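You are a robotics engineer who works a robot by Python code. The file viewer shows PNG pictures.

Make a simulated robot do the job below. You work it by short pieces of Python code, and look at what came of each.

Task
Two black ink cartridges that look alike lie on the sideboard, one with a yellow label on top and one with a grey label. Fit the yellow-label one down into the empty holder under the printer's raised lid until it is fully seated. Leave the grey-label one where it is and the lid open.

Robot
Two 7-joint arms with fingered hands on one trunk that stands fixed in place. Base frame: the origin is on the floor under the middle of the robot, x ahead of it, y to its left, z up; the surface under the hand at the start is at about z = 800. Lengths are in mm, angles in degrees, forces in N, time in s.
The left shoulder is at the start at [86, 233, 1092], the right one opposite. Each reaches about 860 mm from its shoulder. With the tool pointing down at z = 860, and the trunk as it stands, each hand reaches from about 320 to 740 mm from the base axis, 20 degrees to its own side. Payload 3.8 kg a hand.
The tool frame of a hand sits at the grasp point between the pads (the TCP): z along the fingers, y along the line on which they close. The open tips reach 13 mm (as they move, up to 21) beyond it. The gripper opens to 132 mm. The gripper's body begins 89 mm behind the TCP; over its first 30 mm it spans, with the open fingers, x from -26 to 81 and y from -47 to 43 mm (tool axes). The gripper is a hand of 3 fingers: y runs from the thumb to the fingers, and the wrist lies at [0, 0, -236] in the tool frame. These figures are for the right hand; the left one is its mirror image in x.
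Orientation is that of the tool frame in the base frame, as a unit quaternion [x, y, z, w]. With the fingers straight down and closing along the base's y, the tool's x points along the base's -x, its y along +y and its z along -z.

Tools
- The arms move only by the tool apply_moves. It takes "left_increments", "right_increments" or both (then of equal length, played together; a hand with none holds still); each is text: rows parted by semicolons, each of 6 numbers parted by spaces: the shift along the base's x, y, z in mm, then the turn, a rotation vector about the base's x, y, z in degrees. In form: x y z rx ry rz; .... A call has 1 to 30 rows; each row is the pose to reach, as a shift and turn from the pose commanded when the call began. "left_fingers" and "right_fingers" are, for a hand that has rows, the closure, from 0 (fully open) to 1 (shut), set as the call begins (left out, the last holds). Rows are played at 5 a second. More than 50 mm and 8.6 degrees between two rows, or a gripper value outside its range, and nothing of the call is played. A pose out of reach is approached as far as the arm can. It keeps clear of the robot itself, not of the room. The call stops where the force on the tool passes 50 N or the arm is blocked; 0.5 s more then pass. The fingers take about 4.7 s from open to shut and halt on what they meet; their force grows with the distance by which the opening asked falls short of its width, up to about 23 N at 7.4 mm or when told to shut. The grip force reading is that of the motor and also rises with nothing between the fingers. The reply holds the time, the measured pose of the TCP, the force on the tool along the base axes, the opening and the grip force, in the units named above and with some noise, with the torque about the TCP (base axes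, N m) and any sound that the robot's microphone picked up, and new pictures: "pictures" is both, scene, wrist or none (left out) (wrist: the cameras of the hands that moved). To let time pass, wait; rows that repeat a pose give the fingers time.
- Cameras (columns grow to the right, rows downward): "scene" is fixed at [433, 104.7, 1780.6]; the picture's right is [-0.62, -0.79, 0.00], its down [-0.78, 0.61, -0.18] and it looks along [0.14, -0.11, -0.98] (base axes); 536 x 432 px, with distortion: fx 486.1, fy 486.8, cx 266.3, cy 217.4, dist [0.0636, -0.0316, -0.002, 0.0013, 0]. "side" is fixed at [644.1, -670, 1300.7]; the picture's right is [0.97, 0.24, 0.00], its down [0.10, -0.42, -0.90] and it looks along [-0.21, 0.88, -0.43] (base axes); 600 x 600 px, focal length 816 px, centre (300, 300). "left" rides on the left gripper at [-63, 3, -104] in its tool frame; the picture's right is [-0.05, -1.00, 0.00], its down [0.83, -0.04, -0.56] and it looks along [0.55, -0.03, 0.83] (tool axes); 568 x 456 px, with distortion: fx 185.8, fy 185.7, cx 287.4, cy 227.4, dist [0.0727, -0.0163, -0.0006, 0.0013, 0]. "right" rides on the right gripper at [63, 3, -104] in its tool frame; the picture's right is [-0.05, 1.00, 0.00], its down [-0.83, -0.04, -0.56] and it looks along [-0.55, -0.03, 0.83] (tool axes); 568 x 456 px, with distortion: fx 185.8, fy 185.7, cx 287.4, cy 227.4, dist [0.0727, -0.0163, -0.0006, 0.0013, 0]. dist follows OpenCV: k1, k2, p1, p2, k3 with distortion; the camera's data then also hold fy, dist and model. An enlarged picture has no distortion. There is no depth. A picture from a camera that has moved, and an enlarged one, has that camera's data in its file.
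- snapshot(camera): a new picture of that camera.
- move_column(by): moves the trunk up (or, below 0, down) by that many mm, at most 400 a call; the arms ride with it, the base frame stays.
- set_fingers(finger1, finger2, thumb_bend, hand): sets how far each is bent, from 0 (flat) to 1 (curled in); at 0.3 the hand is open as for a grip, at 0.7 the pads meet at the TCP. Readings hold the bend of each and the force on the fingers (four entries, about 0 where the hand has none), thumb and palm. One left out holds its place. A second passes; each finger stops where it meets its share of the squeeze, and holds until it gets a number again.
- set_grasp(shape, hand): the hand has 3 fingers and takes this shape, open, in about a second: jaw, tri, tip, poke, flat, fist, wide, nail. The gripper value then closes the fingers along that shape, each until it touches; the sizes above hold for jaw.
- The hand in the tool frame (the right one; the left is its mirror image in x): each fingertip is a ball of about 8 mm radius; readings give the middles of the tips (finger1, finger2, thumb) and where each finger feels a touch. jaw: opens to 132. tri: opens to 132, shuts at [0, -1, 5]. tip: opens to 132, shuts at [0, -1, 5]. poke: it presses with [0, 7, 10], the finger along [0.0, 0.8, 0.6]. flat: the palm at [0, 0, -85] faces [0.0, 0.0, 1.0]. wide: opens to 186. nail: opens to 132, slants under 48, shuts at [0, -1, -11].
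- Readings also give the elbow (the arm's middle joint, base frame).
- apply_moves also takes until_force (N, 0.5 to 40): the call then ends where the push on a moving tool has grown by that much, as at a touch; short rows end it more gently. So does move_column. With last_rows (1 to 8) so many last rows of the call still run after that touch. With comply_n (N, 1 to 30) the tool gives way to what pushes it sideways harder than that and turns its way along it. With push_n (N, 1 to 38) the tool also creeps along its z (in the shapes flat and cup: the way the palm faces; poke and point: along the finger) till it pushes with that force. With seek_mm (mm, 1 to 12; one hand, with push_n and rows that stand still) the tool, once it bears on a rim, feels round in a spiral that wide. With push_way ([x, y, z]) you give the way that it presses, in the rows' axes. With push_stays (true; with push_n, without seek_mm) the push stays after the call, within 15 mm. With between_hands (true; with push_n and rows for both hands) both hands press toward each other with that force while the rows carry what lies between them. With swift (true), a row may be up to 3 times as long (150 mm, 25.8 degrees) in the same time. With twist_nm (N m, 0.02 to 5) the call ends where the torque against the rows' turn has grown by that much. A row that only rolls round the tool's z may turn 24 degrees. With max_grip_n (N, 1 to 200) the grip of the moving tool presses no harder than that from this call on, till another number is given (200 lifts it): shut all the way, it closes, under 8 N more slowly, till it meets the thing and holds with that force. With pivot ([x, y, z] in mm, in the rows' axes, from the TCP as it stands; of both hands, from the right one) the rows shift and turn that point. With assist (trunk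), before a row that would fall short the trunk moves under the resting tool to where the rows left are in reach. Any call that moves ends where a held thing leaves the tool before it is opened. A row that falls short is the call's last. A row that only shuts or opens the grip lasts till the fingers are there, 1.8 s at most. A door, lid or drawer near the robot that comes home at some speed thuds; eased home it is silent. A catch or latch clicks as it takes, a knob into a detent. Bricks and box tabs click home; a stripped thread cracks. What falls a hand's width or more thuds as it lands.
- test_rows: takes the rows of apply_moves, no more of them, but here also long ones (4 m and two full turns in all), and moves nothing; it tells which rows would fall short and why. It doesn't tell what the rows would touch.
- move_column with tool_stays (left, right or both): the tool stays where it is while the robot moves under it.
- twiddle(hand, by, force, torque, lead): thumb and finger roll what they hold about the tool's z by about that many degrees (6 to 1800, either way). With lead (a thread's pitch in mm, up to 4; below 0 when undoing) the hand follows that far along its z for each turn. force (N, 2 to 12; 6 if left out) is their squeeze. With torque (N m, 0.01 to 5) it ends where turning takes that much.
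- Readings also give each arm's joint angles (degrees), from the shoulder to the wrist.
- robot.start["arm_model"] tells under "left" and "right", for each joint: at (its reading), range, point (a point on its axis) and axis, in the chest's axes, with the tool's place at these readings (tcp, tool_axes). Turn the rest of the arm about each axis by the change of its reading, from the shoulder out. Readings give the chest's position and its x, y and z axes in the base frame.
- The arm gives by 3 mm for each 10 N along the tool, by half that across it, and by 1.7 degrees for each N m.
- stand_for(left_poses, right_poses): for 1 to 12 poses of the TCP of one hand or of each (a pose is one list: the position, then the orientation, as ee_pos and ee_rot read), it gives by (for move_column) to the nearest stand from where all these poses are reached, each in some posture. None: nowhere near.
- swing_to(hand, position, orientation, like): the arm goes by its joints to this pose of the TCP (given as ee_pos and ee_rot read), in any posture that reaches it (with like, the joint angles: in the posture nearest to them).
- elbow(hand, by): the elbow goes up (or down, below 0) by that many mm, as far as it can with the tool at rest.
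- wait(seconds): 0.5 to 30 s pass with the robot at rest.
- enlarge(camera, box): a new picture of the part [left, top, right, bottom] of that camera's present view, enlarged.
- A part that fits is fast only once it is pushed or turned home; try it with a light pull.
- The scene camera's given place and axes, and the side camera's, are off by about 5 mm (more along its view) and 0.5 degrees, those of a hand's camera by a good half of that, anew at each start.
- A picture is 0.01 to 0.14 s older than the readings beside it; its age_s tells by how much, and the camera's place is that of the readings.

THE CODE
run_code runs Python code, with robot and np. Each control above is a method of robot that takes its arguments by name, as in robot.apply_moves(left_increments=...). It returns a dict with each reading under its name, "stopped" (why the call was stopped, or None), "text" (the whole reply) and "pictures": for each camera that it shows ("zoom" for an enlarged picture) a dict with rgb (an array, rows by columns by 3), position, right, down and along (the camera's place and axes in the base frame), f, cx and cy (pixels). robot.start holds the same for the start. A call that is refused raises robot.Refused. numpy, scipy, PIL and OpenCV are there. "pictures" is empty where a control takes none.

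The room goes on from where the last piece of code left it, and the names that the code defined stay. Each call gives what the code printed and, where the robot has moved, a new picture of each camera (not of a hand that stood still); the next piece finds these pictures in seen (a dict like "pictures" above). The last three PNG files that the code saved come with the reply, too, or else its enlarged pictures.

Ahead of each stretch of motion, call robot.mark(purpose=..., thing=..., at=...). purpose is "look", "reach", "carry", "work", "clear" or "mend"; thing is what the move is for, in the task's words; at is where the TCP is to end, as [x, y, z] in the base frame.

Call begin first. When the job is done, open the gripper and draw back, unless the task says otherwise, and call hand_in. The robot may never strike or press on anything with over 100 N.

Request:
begin()

```text
The code runs in /workdir/runs/start0.
time: 0.0
left_ee_pos: [477.0, 214.2, 1130.5]
left_ee_rot: [0.001, 1.0, 0.0, 0.0]
left_ft_force: [-0.1, -0.7, -0.4]
left_wrist_torque: [-0.03, 0.0, -0.03]
left_grip_width: 131.8
left_gripper_force: 0.0
left_shape: jaw
left_bend: [0.3, 0.3, 0.3]
left_finger forces: [0.0, 0.0, 0.1, 0.0, 0.1, 0.0]
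left_fingertips: [[-12.0, 74.6, 4.7], [11.8, 73.8, 5.0], [-0.1, -74.5, 4.3]]
left_joint angles: [134.9, 71.5, -67.2, 90.9, -64.4, 115.2, -32.8]
left_elbow: [311.4, 421.9, 1228.4]
right_ee_pos: [439.1, -191.2, 1071.1]
right_ee_rot: [0.0, 1.0, 0.0, 0.001]
right_ft_force: [0.3, 0.2, -0.2]
right_wrist_torque: [-0.01, 0.02, -0.01]
right_grip_width: 131.9
right_gripper_force: 0.1
right_shape: jaw
right_bend: [0.3, 0.3, 0.3]
right_finger forces: [0.0, 0.1, 0.0, 0.0, 0.1, 0.1]
right_fingertips: [[11.9, 74.0, 4.5], [-12.5, 74.5, 5.5], [0.7, -74.0, 3.9]]
right_joint angles: [117.6, 70.0, -49.4, 106.7, 112.6, -115.2, -18.6]
right_elbow: [327.1, -431.3, 1169.2]
trunk travel left (down, up): [-379.0, 103.0]
chest position: [39.8, 0.7, 1077.4]
chest axes: [[0.8958, -0.0004, -0.4444], [0.0004, 1.0, 0.0], [0.4444, -0.0002, 0.8958]]
at 0 s; pictures: scene, right, left, side
```

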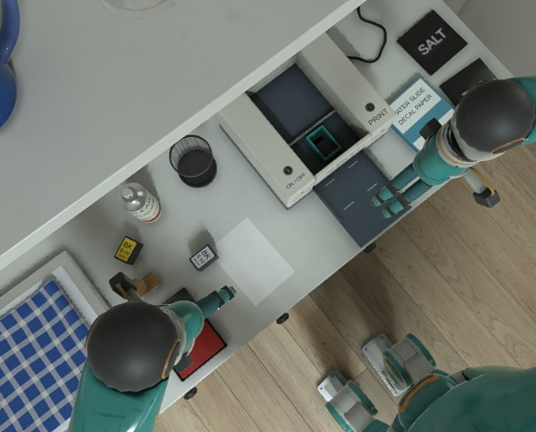

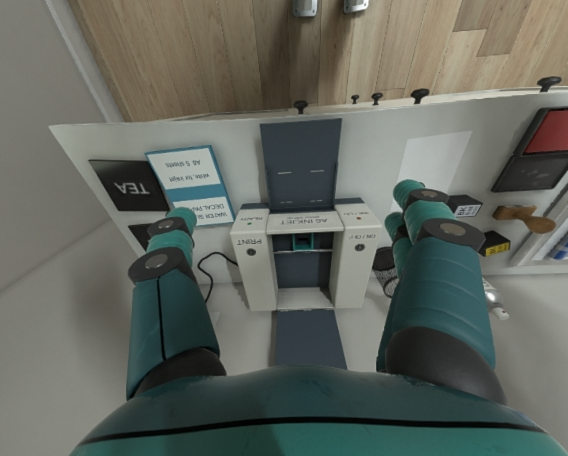

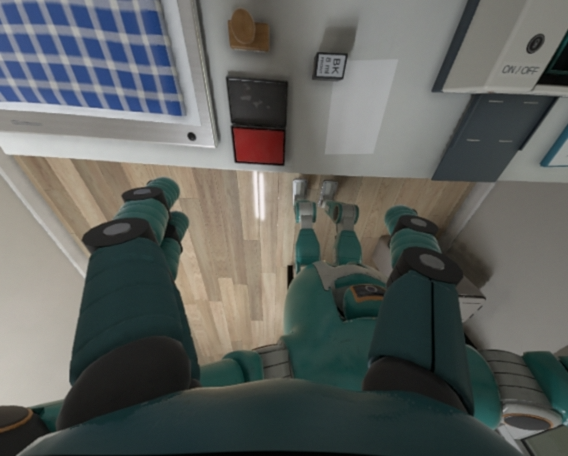

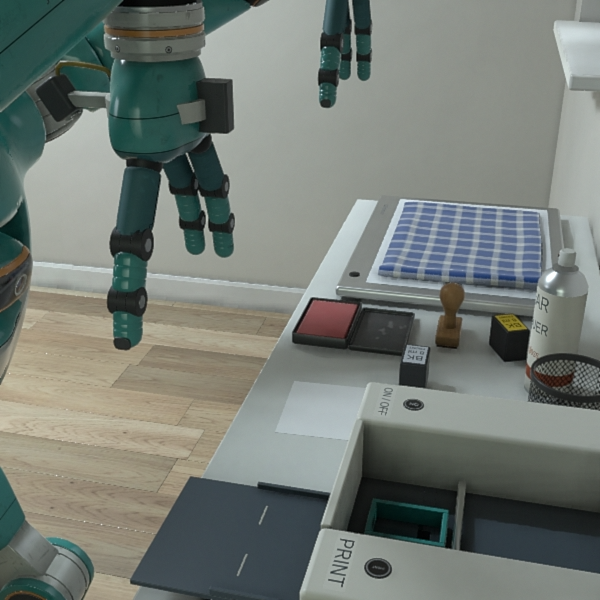

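```python
from PIL import Image
import json
print(robot.start.keys())
print(robot.start["arm_model"])
def sv(r,name,k='zoom'):
    p=r['pictures'][k]; Image.fromarray(p['rgb']).save(name); print({a:b for a,b in p.items() if a!='rgb'}, p['rgb'].shape); return p
z1=sv(robot.enlarge(camera='scene',box=[280,100,370,190]),'a.png')
z2=sv(robot.enlarge(camera='scene',box=[90,210,180,300]),'b.png')
z3=sv(robot.enlarge(camera='side',box=[340,450,490,600]),'c.png')
```

```text
dict_keys(['stopped', 'text', 'time', 'left_ee_pos', 'left_ee_rot', 'left_ft_force', 'left_wrist_torque', 'left_grip_width', 'left_gripper_force', 'left_shape', 'left_bend', 'left_finger forces', 'left_fingertips', 'left_joint angles', 'left_elbow', 'right_ee_pos', 'right_ee_rot', 'right_ft_force', 'right_wrist_torque', 'right_grip_width', 'right_gripper_force', 'right_shape', 'right_bend', 'right_finger forces', 'right_fingertips', 'right_joint angles', 'right_elbow', 'trunk travel left (down, up)', 'chest position', 'chest axes', 'pictures', 'arm_model'])
{'left': {'at': [134.89, 71.55, -67.17, 90.86, -64.44, 115.16, -32.82], 'range': [[-66.0, 170.0], [-23.0, 147.0], [-147.0, 147.0], [2.0, 144.0], [-164.0, 164.0], [-115.0, 115.0], [-172.0, 172.0]], 'point': [[20.0, 173.9, 0.0], [34.5, 232.6, 33.2], [74.4, 296.0, 94.5], [175.1, 421.6, 255.4], [211.3, 368.2, 331.4], [262.0, 214.3, 452.7], [286.5, 214.3, 403.4]], 'axis': [[0.0, -0.9553, -0.2955], [-0.7058, -0.2094, 0.6768], [-0.4128, -0.6549, -0.6331], [0.8739, -0.0888, -0.478], [-0.2506, 0.7602, -0.5994], [0.7528, 0.5423, 0.373], [-0.4443, 0.0006, 0.8959]], 'slides': [False, False, False, False, False, False, False], 'tcp': [367.1, 214.2, 241.0], 'tool_axes': [[-0.8959, -0.0003, -0.4443], [0.0, 1.0, -0.0006], [0.4443, -0.0006, -0.8959]]}, 'right': {'at': [117.61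, 70.0, -49.35, 106.74, 112.65, -115.17, -18.63], 'range': [[-66.0, 170.0], [-23.0, 147.0], [-147.0, 147.0], [2.0, 144.0], [-164.0, 164.0], [-115.0, 115.0], [-172.0, 172.0]], 'point': [[20.0, -173.9, 0.0], [38.1, -234.1, 28.5], [89.9, -299.7, 77.2], [217.7, -432.3, 210.9], [241.5, -364.0, 279.5], [255.5, -190.4, 382.7], [280.1, -190.4, 333.4]], 'axis': [[0.0, -0.9553, 0.2955], [0.4635, -0.2619, -0.8465], [0.5356, -0.6783, 0.503], [-0.8115, -0.2485, 0.5289], [0.0696, 0.8576, 0.5097], [0.848, -0.32, 0.4226], [0.446, -0.0001, -0.895]], 'slides': [False, False, False, False, False, False, False], 'tcp': [361.0, -190.5, 171.1], 'tool_axes': [[-0.895, 0.0005, -0.446], [0.0005, 1.0, 0.0001], [0.446, -0.0001, -0.895]]}}
{'position': array([ 433. ,  104.7, 1780.6]), 'right': array([-0.616 , -0.7877,  0.    ]), 'down': array([-0.775 ,  0.606 , -0.1793]), 'along': array([ 0.1412, -0.1104, -0.9838]), 'f': 2357.8, 'cx': -15.7, 'cy': 565.8, 'age_s': 0.033} (434, 536, 3)
{'position': array([ 433. ,  104.7, 1780.6]), 'right': array([-0.616 , -0.7877,  0.    ]), 'down': array([-0.775 ,  0.606 , -0.1793]), 'along': array([ 0.1412, -0.1104, -0.9838]), 'f': 2351.6, 'cx': 900.0, 'cy': 35.5, 'age_s': 0.033} (434, 536, 3)
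{'position': array([ 644.1, -670. , 1300.7]), 'right': array([0.9716, 0.2365, 0.    ]), 'down': array([ 0.1024, -0.4208, -0.9014]), 'along': array([-0.2132,  0.8758, -0.433 ]), 'f': 3263.1, 'cx': -160.0, 'cy': -600.0, 'age_s': 0.05} (600, 600, 3)
at 0 s; pictures: a.png, b.png, c.png
```

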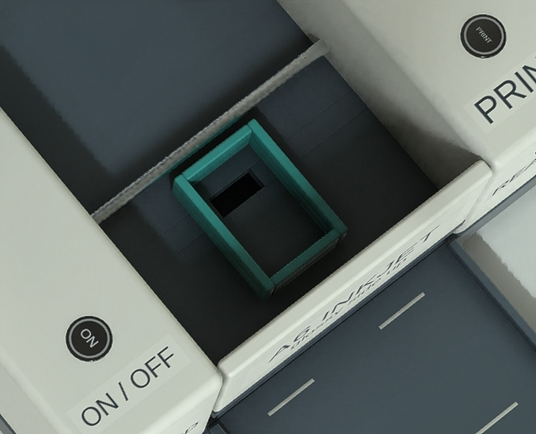

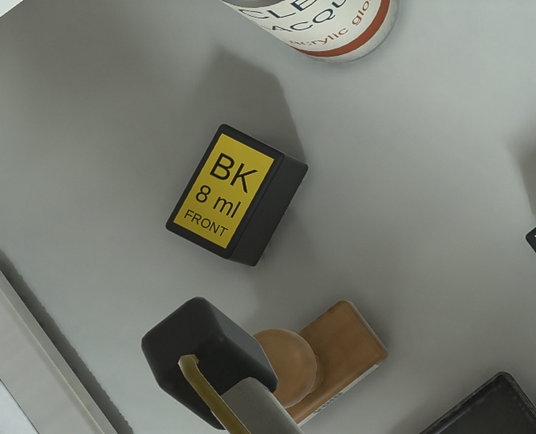

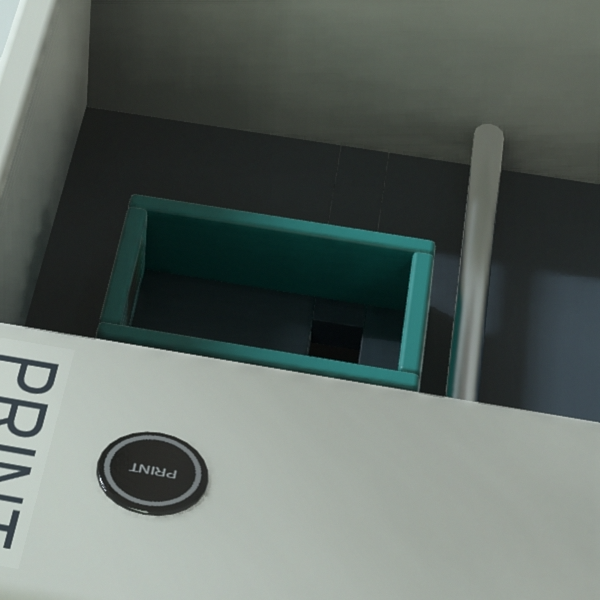

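```python
z4=sv(robot.enlarge(camera='side',box=[460,290,560,390]),'a.png')
z5=sv(robot.enlarge(camera='side',box=[365,320,465,420]),'b.png')
z6=sv(robot.enlarge(camera='right',box=[250,190,360,300]),'c.png')
```

```text
{'position': array([ 644.1, -670. , 1300.7]), 'right': array([0.9716, 0.2365, 0.    ]), 'down': array([ 0.1024, -0.4208, -0.9014]), 'along': array([-0.2132,  0.8758, -0.433 ]), 'f': 4894.7, 'cx': -960.0, 'cy': 60.0, 'age_s': 0.05} (600, 600, 3)
{'position': array([ 644.1, -670. , 1300.7]), 'right': array([0.9716, 0.2365, 0.    ]), 'down': array([ 0.1024, -0.4208, -0.9014]), 'along': array([-0.2132,  0.8758, -0.433 ]), 'f': 4894.7, 'cx': -390.0, 'cy': -120.0, 'age_s': 0.05} (600, 600, 3)
{'position': array([ 375.9, -187.9, 1173.6]), 'right': array([5.230e-02, 9.986e-01, 4.000e-04]), 'down': array([ 0.8288, -0.0436,  0.5578]), 'along': array([ 0.5571, -0.0288, -0.8299]), 'f': 770.9, 'cx': 212.6, 'cy': 154.7, 'age_s': 0.029} (453, 568, 3)
at 0 s; pictures: a.png, b.png, c.png
```

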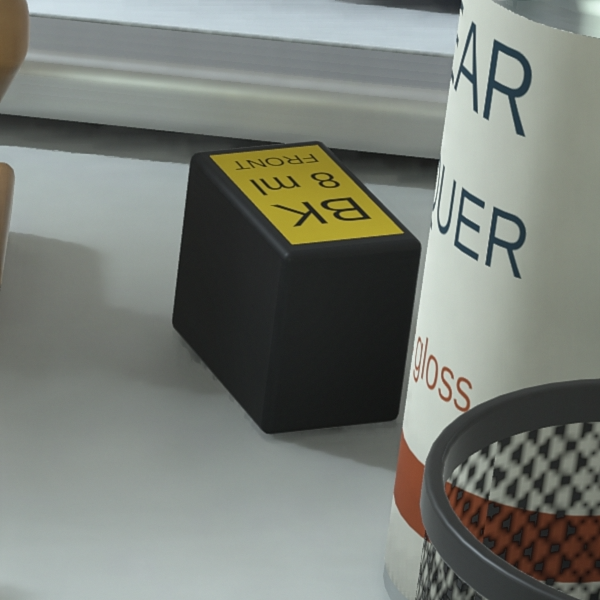

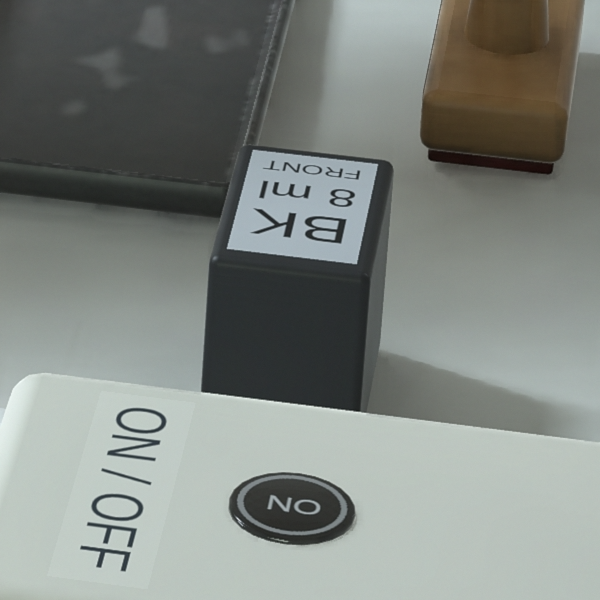

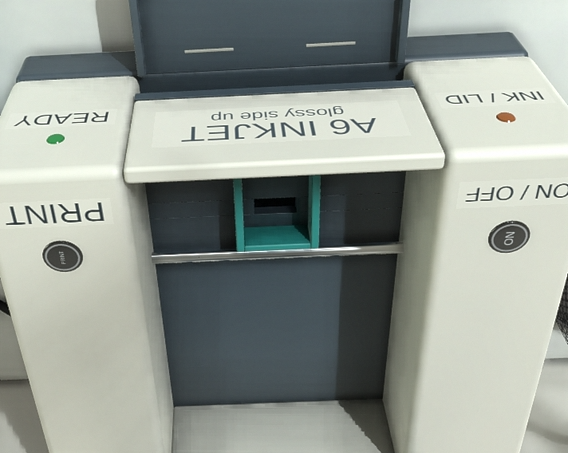

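```python
import cv2
def ray(p,u,v):
    fy=p.get('fy',p['f'])
    if 'dist' in p and p['dist'] is not None:
        K=np.array([[p['f'],0,p['cx']],[0,fy,p['cy']],[0,0,1]])
        x,y=cv2.undistortPointsIter(np.array([[[u,v]]],float),K,np.array(p['dist'],float),None,None,(3,100,1e-9))[0,0]
    else:
        x=(u-p['cx'])/p['f']; y=(v-p['cy'])/fy
    d=np.array(p['right'])*x+np.array(p['down'])*y+np.array(p['along'])
    return np.array(p['position'],float), d/np.linalg.norm(d)
def onz(p,u,v,z):
    o,d=ray(p,u,v); return o+d*(z-o[2])/d[2]
def tri(*obs):
    A=np.zeros((3,3));b=np.zeros(3);R=[ray(*o) for o in obs]
    for o,d in R:
        M=np.eye(3)-np.outer(d,d);A+=M;b+=M@o
    X=np.linalg.solve(A,b)
    return X.round(1),[round(float(np.linalg.norm(np.cross(X-o,d))),1) for o,d in R]
def proj(p,X):
    X=np.array(X,float)-np.array(p['position'])
    z=X@np.array(p['along']);x=X@np.array(p['right'])/z;y=X@np.array(p['down'])/z
    if 'dist' in p and p['dist'] is not None:
        k1,k2,p1,p2,k3=p['dist'];r2=x*x+y*y;k=1+k1*r2+k2*r2**2+k3*r2**3
        x,y=x*k+2*p1*x*y+p2*(r2+2*x*x), y*k+p1*(r2+2*y*y)+2*p2*x*y
    return np.array([p['cx']+p['f']*x,p['cy']+p.get('fy',p['f'])*y])
np.set_printoptions(suppress=True,precision=2)
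P=robot.start['pictures']
for k in P: print(k,{a:b for a,b in P[k].items() if a!='rgb'})
print('label')
# label corners: scene z2 ; side z4
for a,b in [((221,133),(403,233)),((274,158),(292,244)),((226,248),(210,154)),((173,223),(319,145))]:
    print(tri((z2,*a),(z4,*b)))
print('body top')
for a,b in [((220,123),(421,238)),((284,152),(286,253)),((228,259),(191,154)),((165,228),(324,141))]:
    print(tri((z2,*a),(z4,*b)))
print('bottom')
for a,b in [((308,166),(266,433)),((253,266),(173,326))]:
    print(tri((z2,*a),(z4,*b)))
print('holder outer top')
for a,b in [((173,177),(435,241)),((267,295),(131,194)),((347,231),(97,335)),((254,119),(420,387))]:
    print(tri((z1,*a),(z3,*b)))
print('print btn',tri((z1,483,36),(z3,152,471)),tri((z1,483,36),(z6,62,256)),tri((z3,152,471),(z6,62,256)))
print('on btn',tri((z1,89,338),(z5,292,506)),tri((z1,89,338),(z6,509,236)),tri((z5,292,506),(z6,509,236)))
z7=sv(robot.enlarge(camera='side',box=[450,0,600,150]),'a.png')
z8=sv(robot.enlarge(camera='scene',box=[180,0,420,240]),'b.png')
z9=sv(robot.enlarge(camera='right',box=[200,220,400,400]),'c.png')
```

```text
scene {'position': array([ 433. ,  104.7, 1780.6]), 'right': array([-0.62, -0.79,  0.  ]), 'down': array([-0.78,  0.61, -0.18]), 'along': array([ 0.14, -0.11, -0.98]), 'f': 486.1, 'cx': 266.3, 'cy': 217.4, 'fy': 486.8, 'dist': array([ 0.06, -0.03, -0.  ,  0.  ,  0.  ]), 'model': 'radial', 'age_s': 0.033}
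right {'position': array([ 375.9, -187.9, 1173.6]), 'right': array([0.05, 1.  , 0.  ]), 'down': array([ 0.83, -0.04,  0.56]), 'along': array([ 0.56, -0.03, -0.83]), 'f': 185.8, 'cx': 287.4, 'cy': 227.4, 'fy': 185.7, 'dist': array([ 0.07, -0.02, -0.  ,  0.  ,  0.  ]), 'model': 'radial', 'age_s': 0.029}
left {'position': array([ 539.2,  217.8, 1235.1]), 'right': array([ 0.05, -1.  ,  0.  ]), 'down': array([-0.83, -0.04,  0.56]), 'along': array([-0.55, -0.03, -0.83]), 'f': 185.8, 'cx': 287.4, 'cy': 227.4, 'fy': 185.7, 'dist': array([ 0.07, -0.02, -0.  ,  0.  ,  0.  ]), 'model': 'radial', 'age_s': 0.019}
side {'position': array([ 644.1, -670. , 1300.7]), 'right': array([0.97, 0.24, 0.  ]), 'down': array([ 0.1 , -0.42, -0.9 ]), 'along': array([-0.21,  0.88, -0.43]), 'f': 815.8, 'cx': 300.0, 'cy': 300.0, 'age_s': 0.05}
label
(array([703.9, 238.9, 844.8]), [0.0, 0.0])
(array([682.4, 227.9, 845.3]), [0.0, 0.0])
(array([665. , 263.8, 845.6]), [0.4, 0.4])
(array([686.6, 274.9, 844.8]), [0.6, 0.6])
body top
(array([707.3, 236.8, 845.2]), [0.0, 0.0])
(array([681.5, 223.3, 845.6]), [0.3, 0.3])
(array([661.3, 266. , 844.1]), [0.3, 0.3])
(array([687.5, 278.8, 843.9]), [0.9, 0.9])
bottom
(array([681.8, 224.1, 804. ]), [0.1, 0.1])
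(array([662. , 266.4, 803.5]), [0.1, 0.1])
holder outer top
(array([ 639.4, -154.1,  877.7]), [1.5, 1.5])
(array([ 578.9, -153.1,  876.5]), [0.9, 0.9])
(array([ 579.4, -195.1,  876.8]), [1.2, 1.2])
(array([ 639.2, -195.3,  877.2]), [0.8, 0.8])
print btn (array([ 600.3, -272.4,  920. ]), [1.5, 1.5]) (array([ 601.7, -270.1,  915.5]), [3.8, 3.8]) (array([ 598.9, -266.7,  915.1]), [1.0, 1.0])
on btn (array([600.1, -76.9, 920.6]), [0.9, 0.9]) (array([598.5, -74.3, 919.3]), [3.7, 3.7]) (array([598.5, -70.4, 915.8]), [0.3, 0.3])
{'position': array([ 644.1, -670. , 1300.7]), 'right': array([0.97, 0.24, 0.  ]), 'down': array([ 0.1 , -0.42, -0.9 ]), 'along': array([-0.21,  0.88, -0.43]), 'f': 3263.1, 'cx': -600.0, 'cy': 1200.0, 'age_s': 0.05} (600, 600, 3)
{'position': array([ 433. ,  104.7, 1780.6]), 'right': array([-0.62, -0.79,  0.  ]), 'down': array([-0.78,  0.61, -0.18]), 'along': array([ 0.14, -0.11, -0.98]), 'f': 891.6, 'cx': 207.0, 'cy': 392.5, 'age_s': 0.033} (434, 536, 3)
{'position': array([ 375.9, -187.9, 1173.6]), 'right': array([0.05, 1.  , 0.  ]), 'down': array([ 0.83, -0.04,  0.56]), 'along': array([ 0.56, -0.03, -0.83]), 'f': 488.0, 'cx': 253.0, 'cy': 19.2, 'age_s': 0.029} (453, 568, 3)
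at 0 s; pictures: a.png, b.png, c.png
```

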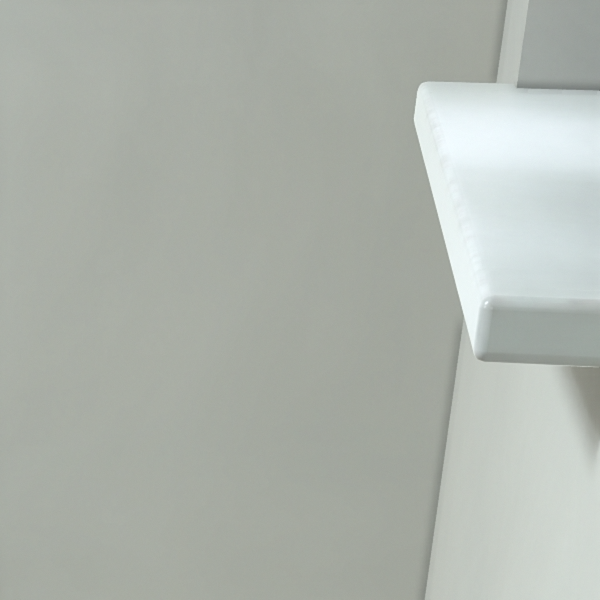

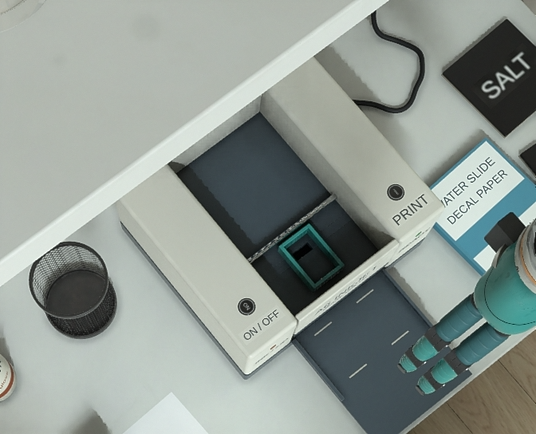

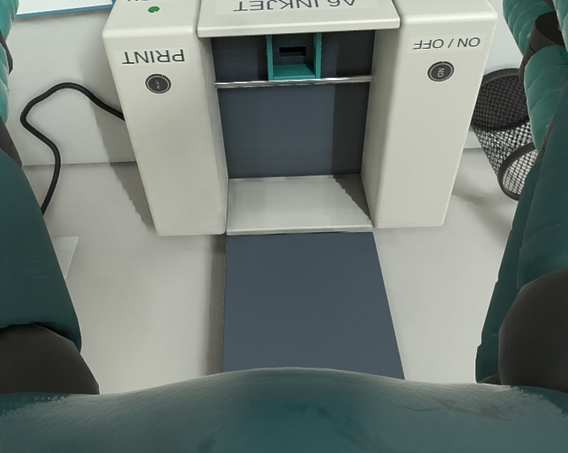

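```python
def plane(p,a,b):
    o,d1=ray(p,*a);_,d2=ray(p,*b);n=np.cross(d1,d2);return o,n/np.linalg.norm(n)
def hit(p,u,v,pl):
    o,d=ray(p,u,v);return o+d*((pl[0]-o)@pl[1])/(d@pl[1])
pt=plane(z8,(0,262),(357,0));pb=plane(z8,(0,287),(388,0))
print('shelf top',hit(z7,483,298,pt),hit(z7,421,83,pt))
print('shelf bot',hit(z7,478,360,pb),hit(z7,414,122,pb))
# printer front wall, top
for uv in [(218,363),(228,380),(480,160),(491,172)]: print('front wall',onz(z1,*uv,920))
for uv in [(0,107),(218,363),(278,0),(440,190)]: print('bay edge',onz(z1,*uv,920))
print('rod',tri((z1,324,46),(z6,153,260)), tri((z3,488,135),(z6,402,248)))
za=sv(robot.enlarge(camera='scene',box=[80,120,260,330]),'a.png')
zb=sv(robot.enlarge(camera='side',box=[400,220,600,420]),'b.png')
zc=sv(robot.enlarge(camera='side',box=[290,370,520,600]),'c.png')
```

```text
shelf top [  591.37 -1367.28  1420.43] [  606.39 -1409.85  1384.87]
shelf bot [  507.35 -2454.2   1638.24] [  545.87 -2617.54  1542.67]
front wall [ 563.46 -109.12  920.  ]
front wall [ 556.01 -107.92  920.  ]
front wall [ 564.02 -238.75  920.  ]
front wall [ 557.74 -238.96  920.  ]
bay edge [ 694.11 -107.13  920.  ]
bay edge [ 563.46 -109.12  920.  ]
bay edge [ 662.1  -219.08  920.  ]
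bay edge [ 564.24 -218.94  920.  ]
rod (array([ 646.9, -236.4,  869.7]), [3.7, 3.7]) (array([ 646.3, -102.8,  865.5]), [0.5, 0.5])
{'position': array([ 433. ,  104.7, 1780.6]), 'right': array([-0.62, -0.79,  0.  ]), 'down': array([-0.78,  0.61, -0.18]), 'along': array([ 0.14, -0.11, -0.98]), 'f': 1008.6, 'cx': 466.4, 'cy': 200.9, 'age_s': 0.033} (434, 536, 3)
{'position': array([ 644.1, -670. , 1300.7]), 'right': array([0.97, 0.24, 0.  ]), 'down': array([ 0.1 , -0.42, -0.9 ]), 'along': array([-0.21,  0.88, -0.43]), 'f': 2447.3, 'cx': -300.0, 'cy': 240.0, 'age_s': 0.05} (600, 600, 3)
{'position': array([ 644.1, -670. , 1300.7]), 'right': array([0.97, 0.24, 0.  ]), 'down': array([ 0.1 , -0.42, -0.9 ]), 'along': array([-0.21,  0.88, -0.43]), 'f': 2128.1, 'cx': 26.1, 'cy': -182.6, 'age_s': 0.05} (600, 600, 3)
at 0 s; pictures: a.png, b.png, c.png
```

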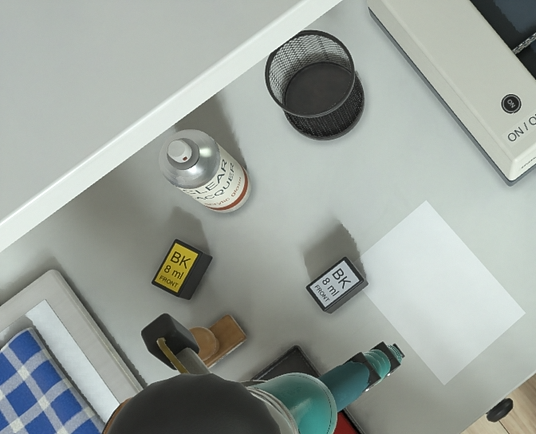

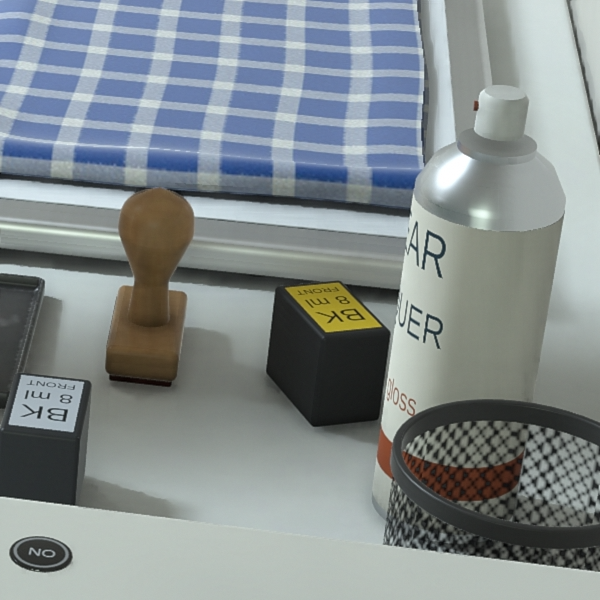

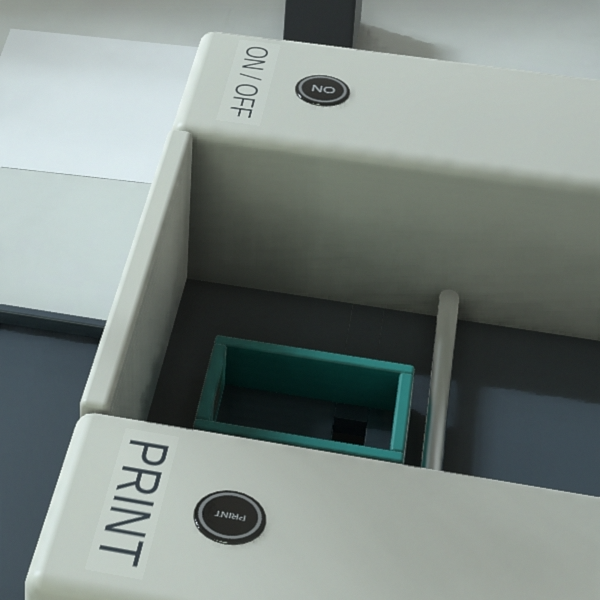

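```python
for z in (900,1100,1200,1300,1400,1500):
    print(z,onz(z8,0,262,z),onz(z8,357,0,z),onz(z8,0,287,z),onz(z8,388,0,z))
print('can top',tri((za,180,150),(zb,504,93)))
print('stamp top',tri((z2,277,366),(zb,156,222)))
print('stamp base',[onz(z2,*uv,822) for uv in [(345,299),(388,352),(300,425)]])
print('grey',tri((za,343,257),(z5,369,277)),tri((za,361,281),(z5,210,260)),tri((za,324,311),(z5,243,146)),tri((za,307,287),(z5,393,161)))
print('cup',onz(za,310,74,900),onz(za,325,102,804))
print('frontwall',tri((z1,222,368),(zc,184,130)),tri((z1,486,166),(zc,90,411)))
print('floor corner', tri((zc,187,279),(z1,218,363)))
for z in (850,855,860): print(z,onz(zc,187,279,z), onz(z3,146,270,z), onz(z3,311,320,z),onz(z3,363,327,z),'|',onz(z1,209,199,z),onz(z1,251,169,z),onz(z1,264,187,z),onz(z1,222,217,z))
zd=sv(robot.enlarge(camera='right',box=[0,150,300,456]),'a.png')
ze=sv(robot.enlarge(camera='right',box=[368,130,568,400]),'b.png')
zf=sv(robot.enlarge(camera='scene',box=[0,0,536,432]),'c.png')
```

```text
900 [798.69  89.78 900.  ] [ 801.58 -391.32  900.  ] [776.9  105.41 900.  ] [ 780.74 -417.98  900.  ]
1100 [ 715.64   93.17 1100.  ] [ 717.87 -278.67 1100.  ] [ 698.79  105.25 1100.  ] [ 701.76 -299.27 1100.  ]
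1200 [ 674.11   94.87 1200.  ] [ 676.01 -222.34 1200.  ] [ 659.74  105.17 1200.  ] [ 662.27 -239.91 1200.  ]
1300 [ 632.58   96.56 1300.  ] [ 634.16 -166.01 1300.  ] [ 620.69  105.09 1300.  ] [ 622.78 -180.56 1300.  ]
1400 [ 591.05   98.25 1400.  ] [ 592.3  -109.68 1400.  ] [ 581.64  105.01 1400.  ] [ 583.29 -121.2  1400.  ]
1500 [ 549.53   99.95 1500.  ] [ 550.45  -53.36 1500.  ] [ 542.58  104.93 1500.  ] [ 543.8   -61.85 1500.  ]
can top (array([728.7, 173.3, 973.7]), [1.5, 1.5])
stamp top (array([610.4, 271. , 865.9]), [0.2, 0.2])
stamp base [array([623.73, 241.64, 822.  ]), array([595.64, 240.38, 822.  ]), array([593.8 , 285.31, 822.  ])]
grey (array([595.8, 123.1, 843.9]), [0.7, 0.7]) (array([567. , 123.3, 843.5]), [1.3, 1.3]) (array([566.7, 167.1, 844.1]), [0.3, 0.3]) (array([594.9, 166.4, 844.8]), [0.4, 0.4])
cup [739.19  45.61 900.  ] [739.82  44.67 804.  ]
frontwall (array([ 560.1, -109.3,  919.7]), [1.0, 1.0]) (array([ 559.1, -240.6,  917.3]), [2.1, 2.1])
floor corner (array([ 567.3, -121.7,  872.1]), [3.5, 3.5])
850 [559.82 -94.61 850.  ] [ 580.65 -144.03  850.  ] [ 615.18 -150.98  850.  ] [ 625.53 -150.57  850.  ] | [ 630.68 -167.64  850.  ] [ 630.07 -189.51  850.  ] [ 620.71 -188.81  850.  ] [ 621.35 -166.97  850.  ]
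855 [ 560.76 -100.99  855.  ] [ 581.36 -149.86  855.  ] [ 615.5  -156.74  855.  ] [ 625.74 -156.33  855.  ] | [ 629.62 -166.17  855.  ] [ 629.01 -187.93  855.  ] [ 619.71 -187.23  855.  ] [ 620.34 -165.51  855.  ]
860 [ 561.69 -107.38  860.  ] [ 582.06 -155.7   860.  ] [ 615.82 -162.5   860.  ] [ 625.95 -162.09  860.  ] | [ 628.56 -164.71  860.  ] [ 627.95 -186.34  860.  ] [ 618.7  -185.65  860.  ] [ 619.32 -164.05  860.  ]
{'position': array([ 375.9, -187.9, 1173.6]), 'right': array([0.05, 1.  , 0.  ]), 'down': array([ 0.83, -0.04,  0.56]), 'along': array([ 0.56, -0.03, -0.83]), 'f': 284.7, 'cx': 427.3, 'cy': 117.1, 'age_s': 0.029} (453, 568, 3)
{'position': array([ 375.9, -187.9, 1173.6]), 'right': array([0.05, 1.  , 0.  ]), 'down': array([ 0.83, -0.04,  0.56]), 'along': array([ 0.56, -0.03, -0.83]), 'f': 325.6, 'cx': 79.0, 'cy': 165.7, 'age_s': 0.029} (453, 568, 3)
{'position': array([ 433. ,  104.7, 1780.6]), 'right': array([-0.62, -0.79,  0.  ]), 'down': array([-0.78,  0.61, -0.18]), 'along': array([ 0.14, -0.11, -0.98]), 'f': 493.9, 'cx': 266.8, 'cy': 217.6, 'age_s': 0.033} (434, 536, 3)
at 0 s; pictures: a.png, b.png, c.png
```

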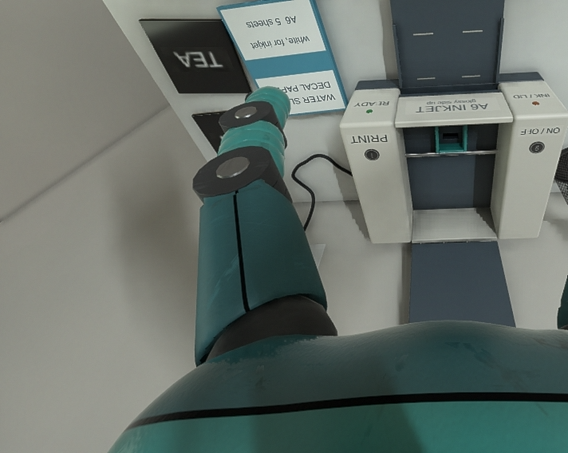

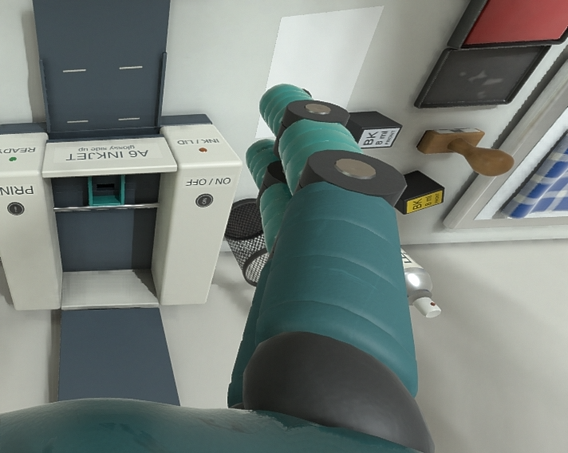

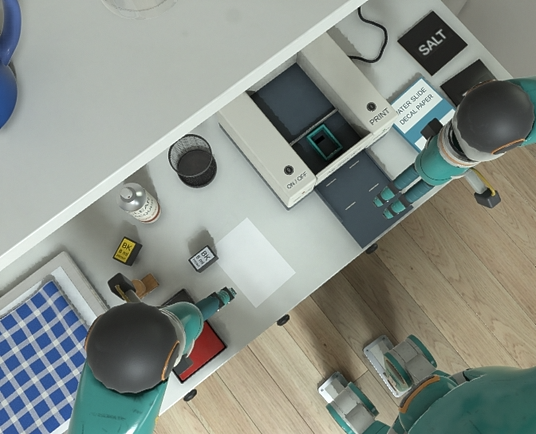

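```python
from scipy.spatial.transform import Rotation as Rot
R0=Rot.from_quat([0,1,0,0])
def Rz(a): return Rot.from_euler('z',a,degrees=True)
def Ry(a): return Rot.from_euler('y',a,degrees=True)
def Rx(a): return Rot.from_euler('x',a,degrees=True)
C=np.array([684.3,251.3,838.]); H=np.array([609.2,-174.4,893.])
for flip in (0,180):
  for tilt in (0,10,15,20,25):
    Rp=Ry(-tilt)*Rz(flip)*R0   # wrist leans to -x
    Rg=Rz(-64.8)*Rp
    poses=[list(C)+list(Rg.as_quat()),list(H)+list(Rp.as_quat()),list(H+[0,0,80])+list(Rp.as_quat())]
    out=[]
    for ps in (poses,poses[:1],poses[1:]):
        try:
            r=robot.stand_for(left_poses=[[float(x) for x in p] for p in ps]); out.append(r['text'])
        except robot.Refused as e: out.append(str(e))
    print(flip,tilt,Rp.apply([0,0,-236]),out)
```

```text
0 0 [  0.   0. 236.] ['by: None', 'by: -100.0', 'by: None']
0 10 [-40.98   0.   232.41] ['by: None', 'by: -100.0', 'by: None']
0 15 [-61.08   0.   227.96] ['by: None', 'by: -100.0', 'by: None']
0 20 [-80.72   0.   221.77] ['by: None', 'by: -100.0', 'by: None']
0 25 [-99.74   0.   213.89] ['by: None', 'by: -100.0', 'by: None']
180 0 [  0.   0. 236.] ['by: None', 'by: -100.0', 'by: None']
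180 10 [-40.98   0.   232.41] ['by: None', 'by: -100.0', 'by: None']
180 15 [-61.08  -0.   227.96] ['by: None', 'by: -100.0', 'by: None']
180 20 [-80.72   0.   221.77] ['by: None', 'by: -100.0', 'by: None']
180 25 [-99.74   0.   213.89] ['by: None', 'by: -100.0', 'by: None']
at 0 s; pictures: scene, side
```

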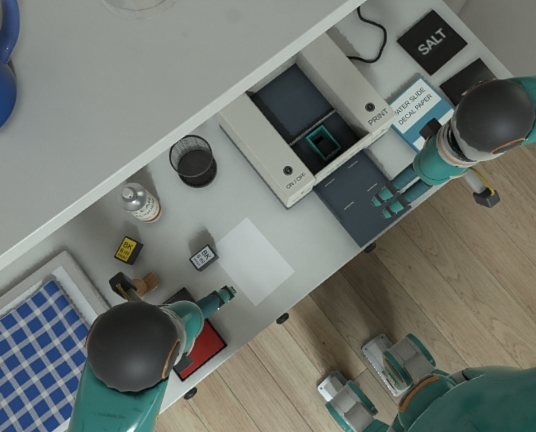

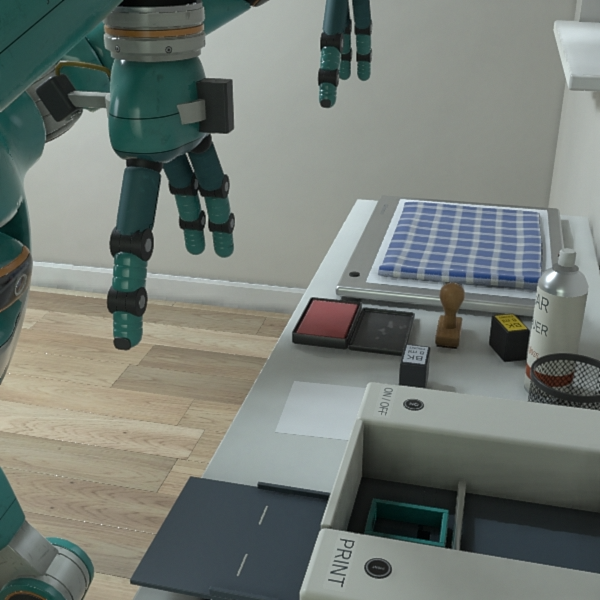

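```python
def sf(hand,*poses):
    try:
        r=robot.stand_for(**{hand+'_poses':[[float(x) for x in list(p)+list(R.as_quat())] for p,R in poses]}); return r['by']
    except robot.Refused as e: return str(e)
import time
t=time.time()
for y in (100,50,0,-50,-100,-140,-174):
    print('left',y,[sf('left',([609,y,z],Rz(a)*R0)) for z in (893,965) for a in (0,180)])
for y in (-174,-100,0,50,100,150,200,251):
    print('right',y,[sf('right',([x,y,838],Rz(a)*R0)) for x in (500,609,684) for a in (0,180)])
print('right holder',[sf('right',(H,Rz(a)*R0),(H+[0,0,80],Rz(a)*R0)) for a in (0,180)])
print(time.time()-t)
AM=robot.start['arm_model']
for h in AM:
    p=np.array(AM[h]['point']);print(h,np.linalg.norm(p[3]-p[1]),np.linalg.norm(p[5]-p[3]))
```

```text
left 100 [0.0, 0.0, 0.0, 0.0]
left 50 [0.0, 0.0, 0.0, 0.0]
left 0 [0.0, 0.0, 0.0, 0.0]
left -50 [None, None, None, None]
left -100 [None, None, None, None]
left -140 [None, None, None, None]
left -174 [None, None, None, None]
right -174 [0.0, 0.0, -100.0, -100.0, -100.0, -100.0]
right -100 [0.0, 0.0, -100.0, -100.0, None, None]
right 0 [0.0, 0.0, -100.0, -100.0, None, None]
right 50 [0.0, 0.0, -100.0, -100.0, None, None]
right 100 [-100.0, -100.0, None, None, None, None]
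right 150 [0.0, 0.0, None, None, None, None]
right 200 [None, None, None, None, None, None]
right 251 [None, None, None, None, None, None]
right holder [0.0, 0.0]
4.998259782791138
left 323.8243350954341 299.085589756511
right 323.74242848289134 299.09812771062275
at 0 s; pictures: scene, side
```

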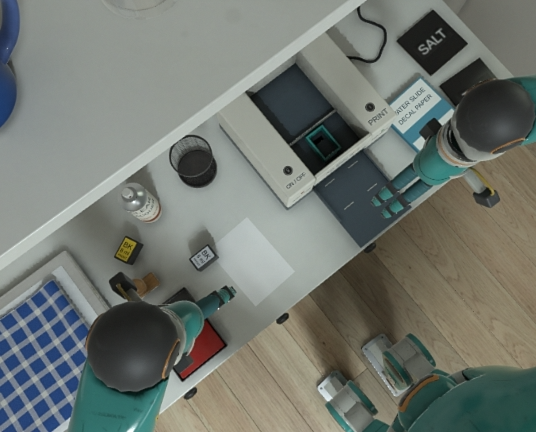

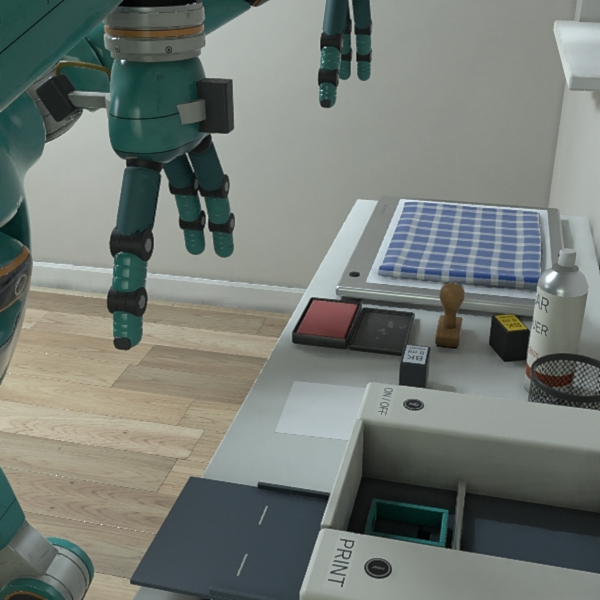

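```python
S=robot.start
def pose(r,h): return np.array(r[h+'_ee_pos'],float),Rot.from_quat(r[h+'_ee_rot'])
def fmt(rows): return '; '.join(' '.join('%.2f'%v for v in r) for r in rows)
pL,RL=pose(S,'left')
for tilt in (0,20,30):
    Rp=Ry(-tilt)*R0
    rows=[list(np.array([560,0,1000])-pL)+list((Rp*RL.inv()).as_rotvec(degrees=True)),list(H+[0,0,70]-pL)+list((Rp*RL.inv()).as_rotvec(degrees=True)),list(H-pL)+list((Rp*RL.inv()).as_rotvec(degrees=True))]
    print(tilt,robot.test_rows(left_increments=fmt(rows))['text'])
# mirrored on the right arm, whose way is free of the (higher) left hand
for tilt in (0,15,20,25,30,40):
    print(tilt,[sf('right',([609,174,z],Ry(-tilt)*R0)) for z in (893,960)],[sf('left',([609,-174,z],Ry(-tilt)*R0)) for z in (893,960)])
for z in (600,700,800,840,900,960):
    print(z,[(x,sf('left',([x,233,z],R0))) for x in (660,680,690,700,720,740,760)])
```

```text
0 left hand would fall short: row 2, 3 (row 2: the arm is stretched; short by 63.0 mm and 0.0 degrees; no clear posture reaches the last pose from here; it does with the tool turned by [-21.0, -21.0, 0.0] degrees about the base axes; with assist the robot looks for a place from which the rows are in reach)
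left fingertips at the last pose, as now bent (base frame): [[620.0, -100.0, 888.0], [596.0, -100.0, 888.0], [608.0, -249.0, 889.0]]
20 every row is in reach
left fingertips at the last pose, as now bent (base frame): [[621.0, -100.0, 893.0], [599.0, -100.0, 884.0], [610.0, -249.0, 890.0]]
30 left hand would fall short: row 2, 3 (row 2: the arm would meet the other arm; short by 67.0 mm and 0.0 degrees; the last pose is in reach with the trunk moved by 50.0 mm; with assist the robot looks for a place from which the rows are in reach)
left fingertips at the last pose, as now bent (base frame): [[621.0, -100.0, 895.0], [600.0, -100.0, 883.0], [610.0, -249.0, 890.0]]
0 [None, None] [None, None]
15 [None, None] [None, None]
20 [None, None] [None, None]
25 [None, None] [None, None]
30 [None, None] [None, None]
40 [0.0, None] [-300.0, None]
600 [(660, -300.0), (680, -300.0), (690, -300.0), (700, -300.0), (720, -300.0), (740, -300.0), (760, None)]
700 [(660, -300.0), (680, -300.0), (690, -300.0), (700, -300.0), (720, -300.0), (740, None), (760, None)]
800 [(660, -100.0), (680, -200.0), (690, -200.0), (700, -200.0), (720, None), (740, None), (760, None)]
840 [(660, -100.0), (680, -100.0), (690, -100.0), (700, None), (720, None), (740, None), (760, None)]
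900 [(660, 0.0), (680, None), (690, None), (700, None), (720, None), (740, None), (760, None)]
960 [(660, 0.0), (680, None), (690, None), (700, None), (720, None), (740, None), (760, None)]
at 0 s; pictures: scene, side
```

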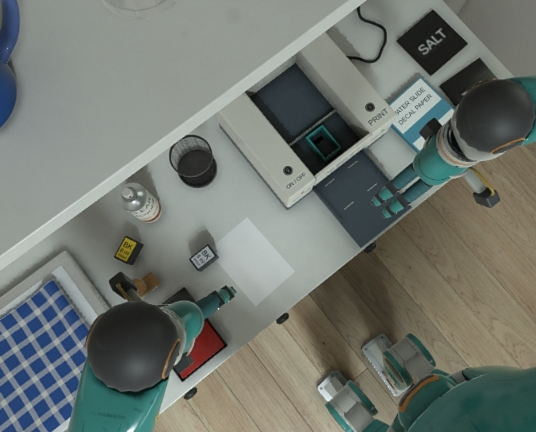

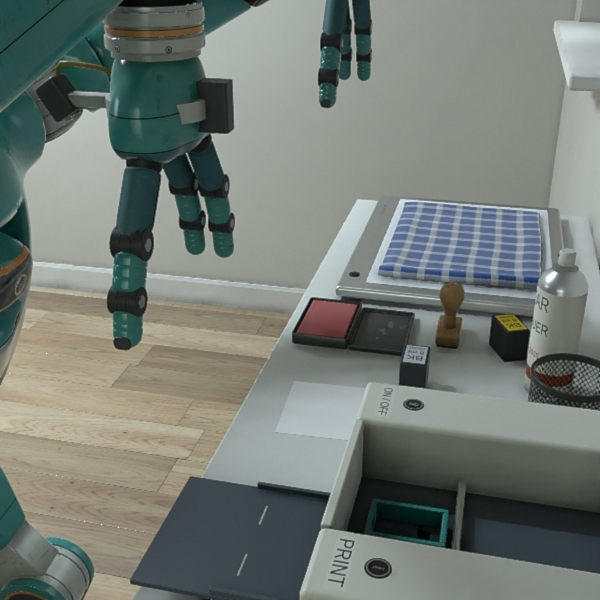

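```python
def big(p,name,box=None,s=2,gamma=0.6):
    im=p['rgb'] if box is None else p['rgb'][box[1]:box[3],box[0]:box[2]]
    im=(255*(im/255.)**gamma).astype(np.uint8)
    im=cv2.resize(im,None,fx=s,fy=s,interpolation=cv2.INTER_CUBIC)
    q=dict(p);ox,oy=(0,0) if box is None else box[:2]
    q['rgb']=im;q['f']=p['f']*s;q['cx']=(p['cx']-ox)*s;q['cy']=(p['cy']-oy)*s
    if 'fy' in p:q['fy']=p['fy']*s
    Image.fromarray(im).save(name);return q
def en(cam,box): return robot.enlarge(camera=cam,box=[int(b) for b in box])['pictures']['zoom']
h1=big(en('scene',[278,107,367,179]),'a.png',box=[120,70,420,370],s=3)
h2=big(en('side',[358,470,458,570]),'b.png',box=[0,100,600,500],s=1.6)
print('paper',tri((za,444,385),(zc,8,29)),tri((za,525,314),(P['side'],275.5,432)))
print('paper/left',tri((za,444,385),(P['left'],325.5,153)),tri((za,525,314),(P['left'],374,154)),tri((za,427,200),(P['left'],398.5,58.5)))
l1=big(en('left',[290,25,380,100]),'c.png',s=1.5,gamma=0.8)
```

```text
paper (array([444.6, 121.4, 803.8]), [1.4, 1.4]) (array([450.5,  18.6, 802.9]), [0.6, 0.6])
paper/left (array([445.4, 123.1, 774. ]), [1.3, 1.3]) (array([450.3,  18.2, 788.7]), [1.2, 1.2]) (array([604. ,  22.5, 773.7]), [1.1, 1.1])
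at 0 s; pictures: a.png, b.png, c.png
```

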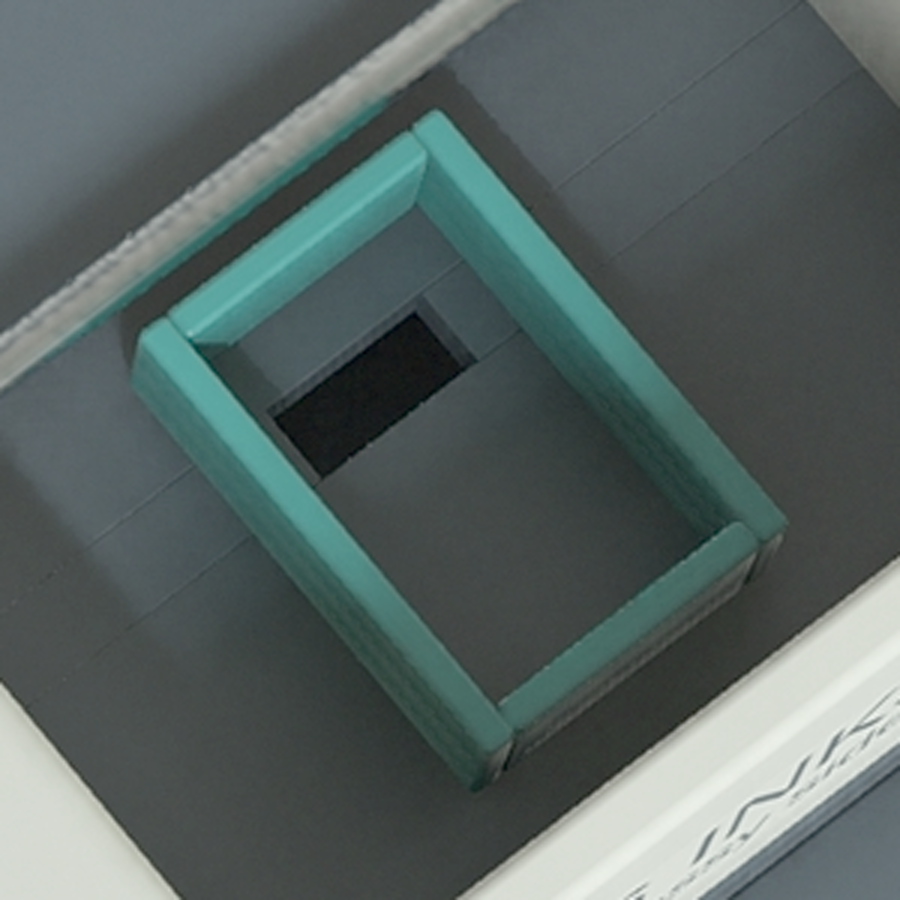

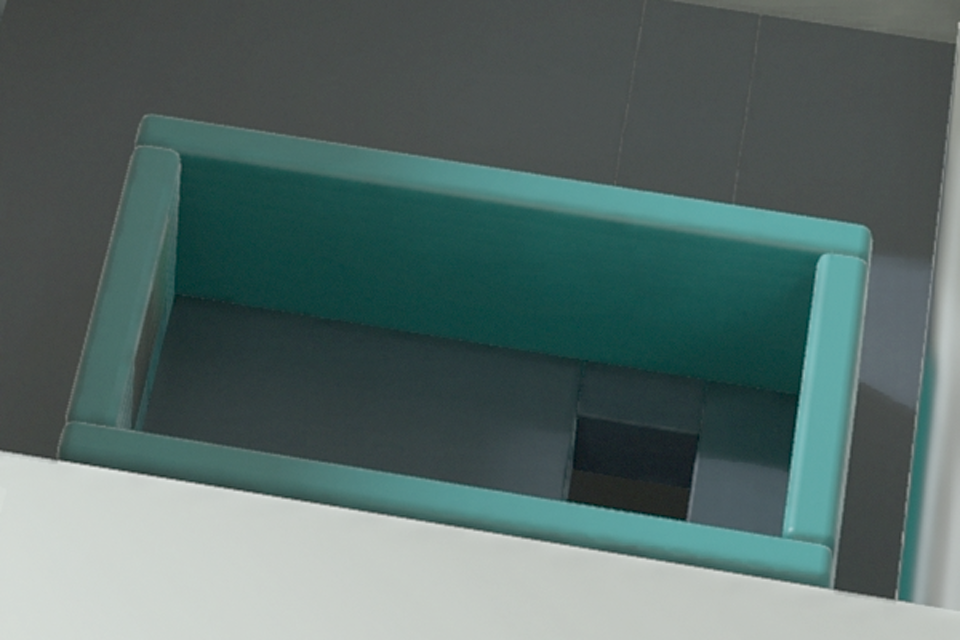

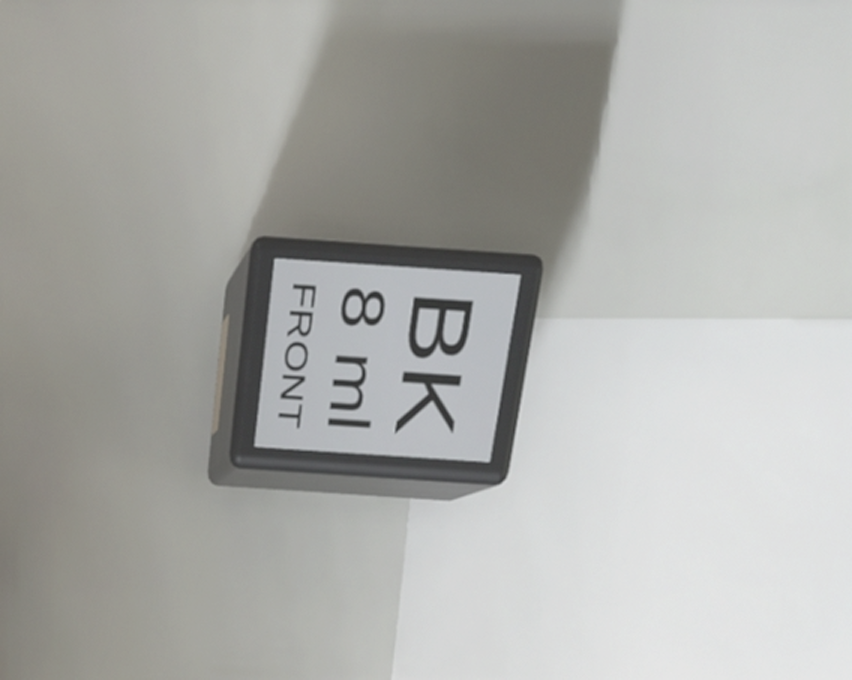

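```python
print('inner top',[tri((h1,*a),(h2,*b)) for a,b in [((186,338),(820,256)),((428,150),(786,538)),((738,520),(122,427)),((498,706),(178,151))]])
print('seam outer',[tri((h1,*a),(h2,*b)) for a,b in [((167,316),(866,261)),((411,130),(831,545)),((760,543),(70,422)),((515,735),(136,146))]])
print('hole',tri((h1,266,411),(h2,699,433)),tri((h1,320,480),(h2,577,416)))
for z in (858,860):
  print([onz(h1,*uv,z) for uv in [(266,411),(422,295),(478,361),(320,480),(415,205)]], onz(h2,176,295,z),onz(h2,800,395,z))
c1=big(en('scene',[83,214,172,286]),'a.png',box=[150,100,390,340],s=3.5,gamma=0.7)
c2=big(en('side',[460,290,560,390]),'b.png',box=[130,100,470,470],s=2.4,gamma=0.6)
f1=big(en('side',[80,130,280,360]),'c.png',s=1.4,gamma=0.7)
```

```text
inner top [(array([ 635.4, -157.9,  876.9]), [1.3, 1.3]), (array([ 635.7, -191.7,  877.3]), [1.4, 1.4]), (array([ 583.5, -191.6,  877.2]), [0.9, 0.9]), (array([ 583. , -158.2,  877.6]), [1.2, 1.2])]
seam outer [(array([ 638.9, -157.8,  877. ]), [1.0, 1.0]), (array([ 638.9, -191.7,  877.2]), [1.1, 1.1]), (array([ 579.7, -191.9,  877.1]), [1.3, 1.3]), (array([ 579.4, -157.8,  877. ]), [1.2, 1.2])]
hole (array([ 627.1, -163.9,  861.9]), [1.1, 1.1]) (array([ 617.4, -163.8,  861.5]), [1.2, 1.2])
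[array([ 629.06, -164.94,  858.  ]), array([ 628.87, -186.81,  858.  ]), array([ 619.21, -186.85,  858.  ]), array([ 619.29, -164.63,  858.  ]), array([ 637.39, -192.76,  858.  ])] [ 581.63 -153.27  858.  ] [ 633.58 -153.24  858.  ]
[array([ 628.64, -164.36,  860.  ]), array([ 628.44, -186.18,  860.  ]), array([ 618.8 , -186.22,  860.  ]), array([ 618.89, -164.04,  860.  ]), array([ 636.95, -192.12,  860.  ])] [ 581.91 -155.6   860.  ] [ 633.62 -155.58  860.  ]
at 0 s; pictures: a.png, b.png, c.png
```

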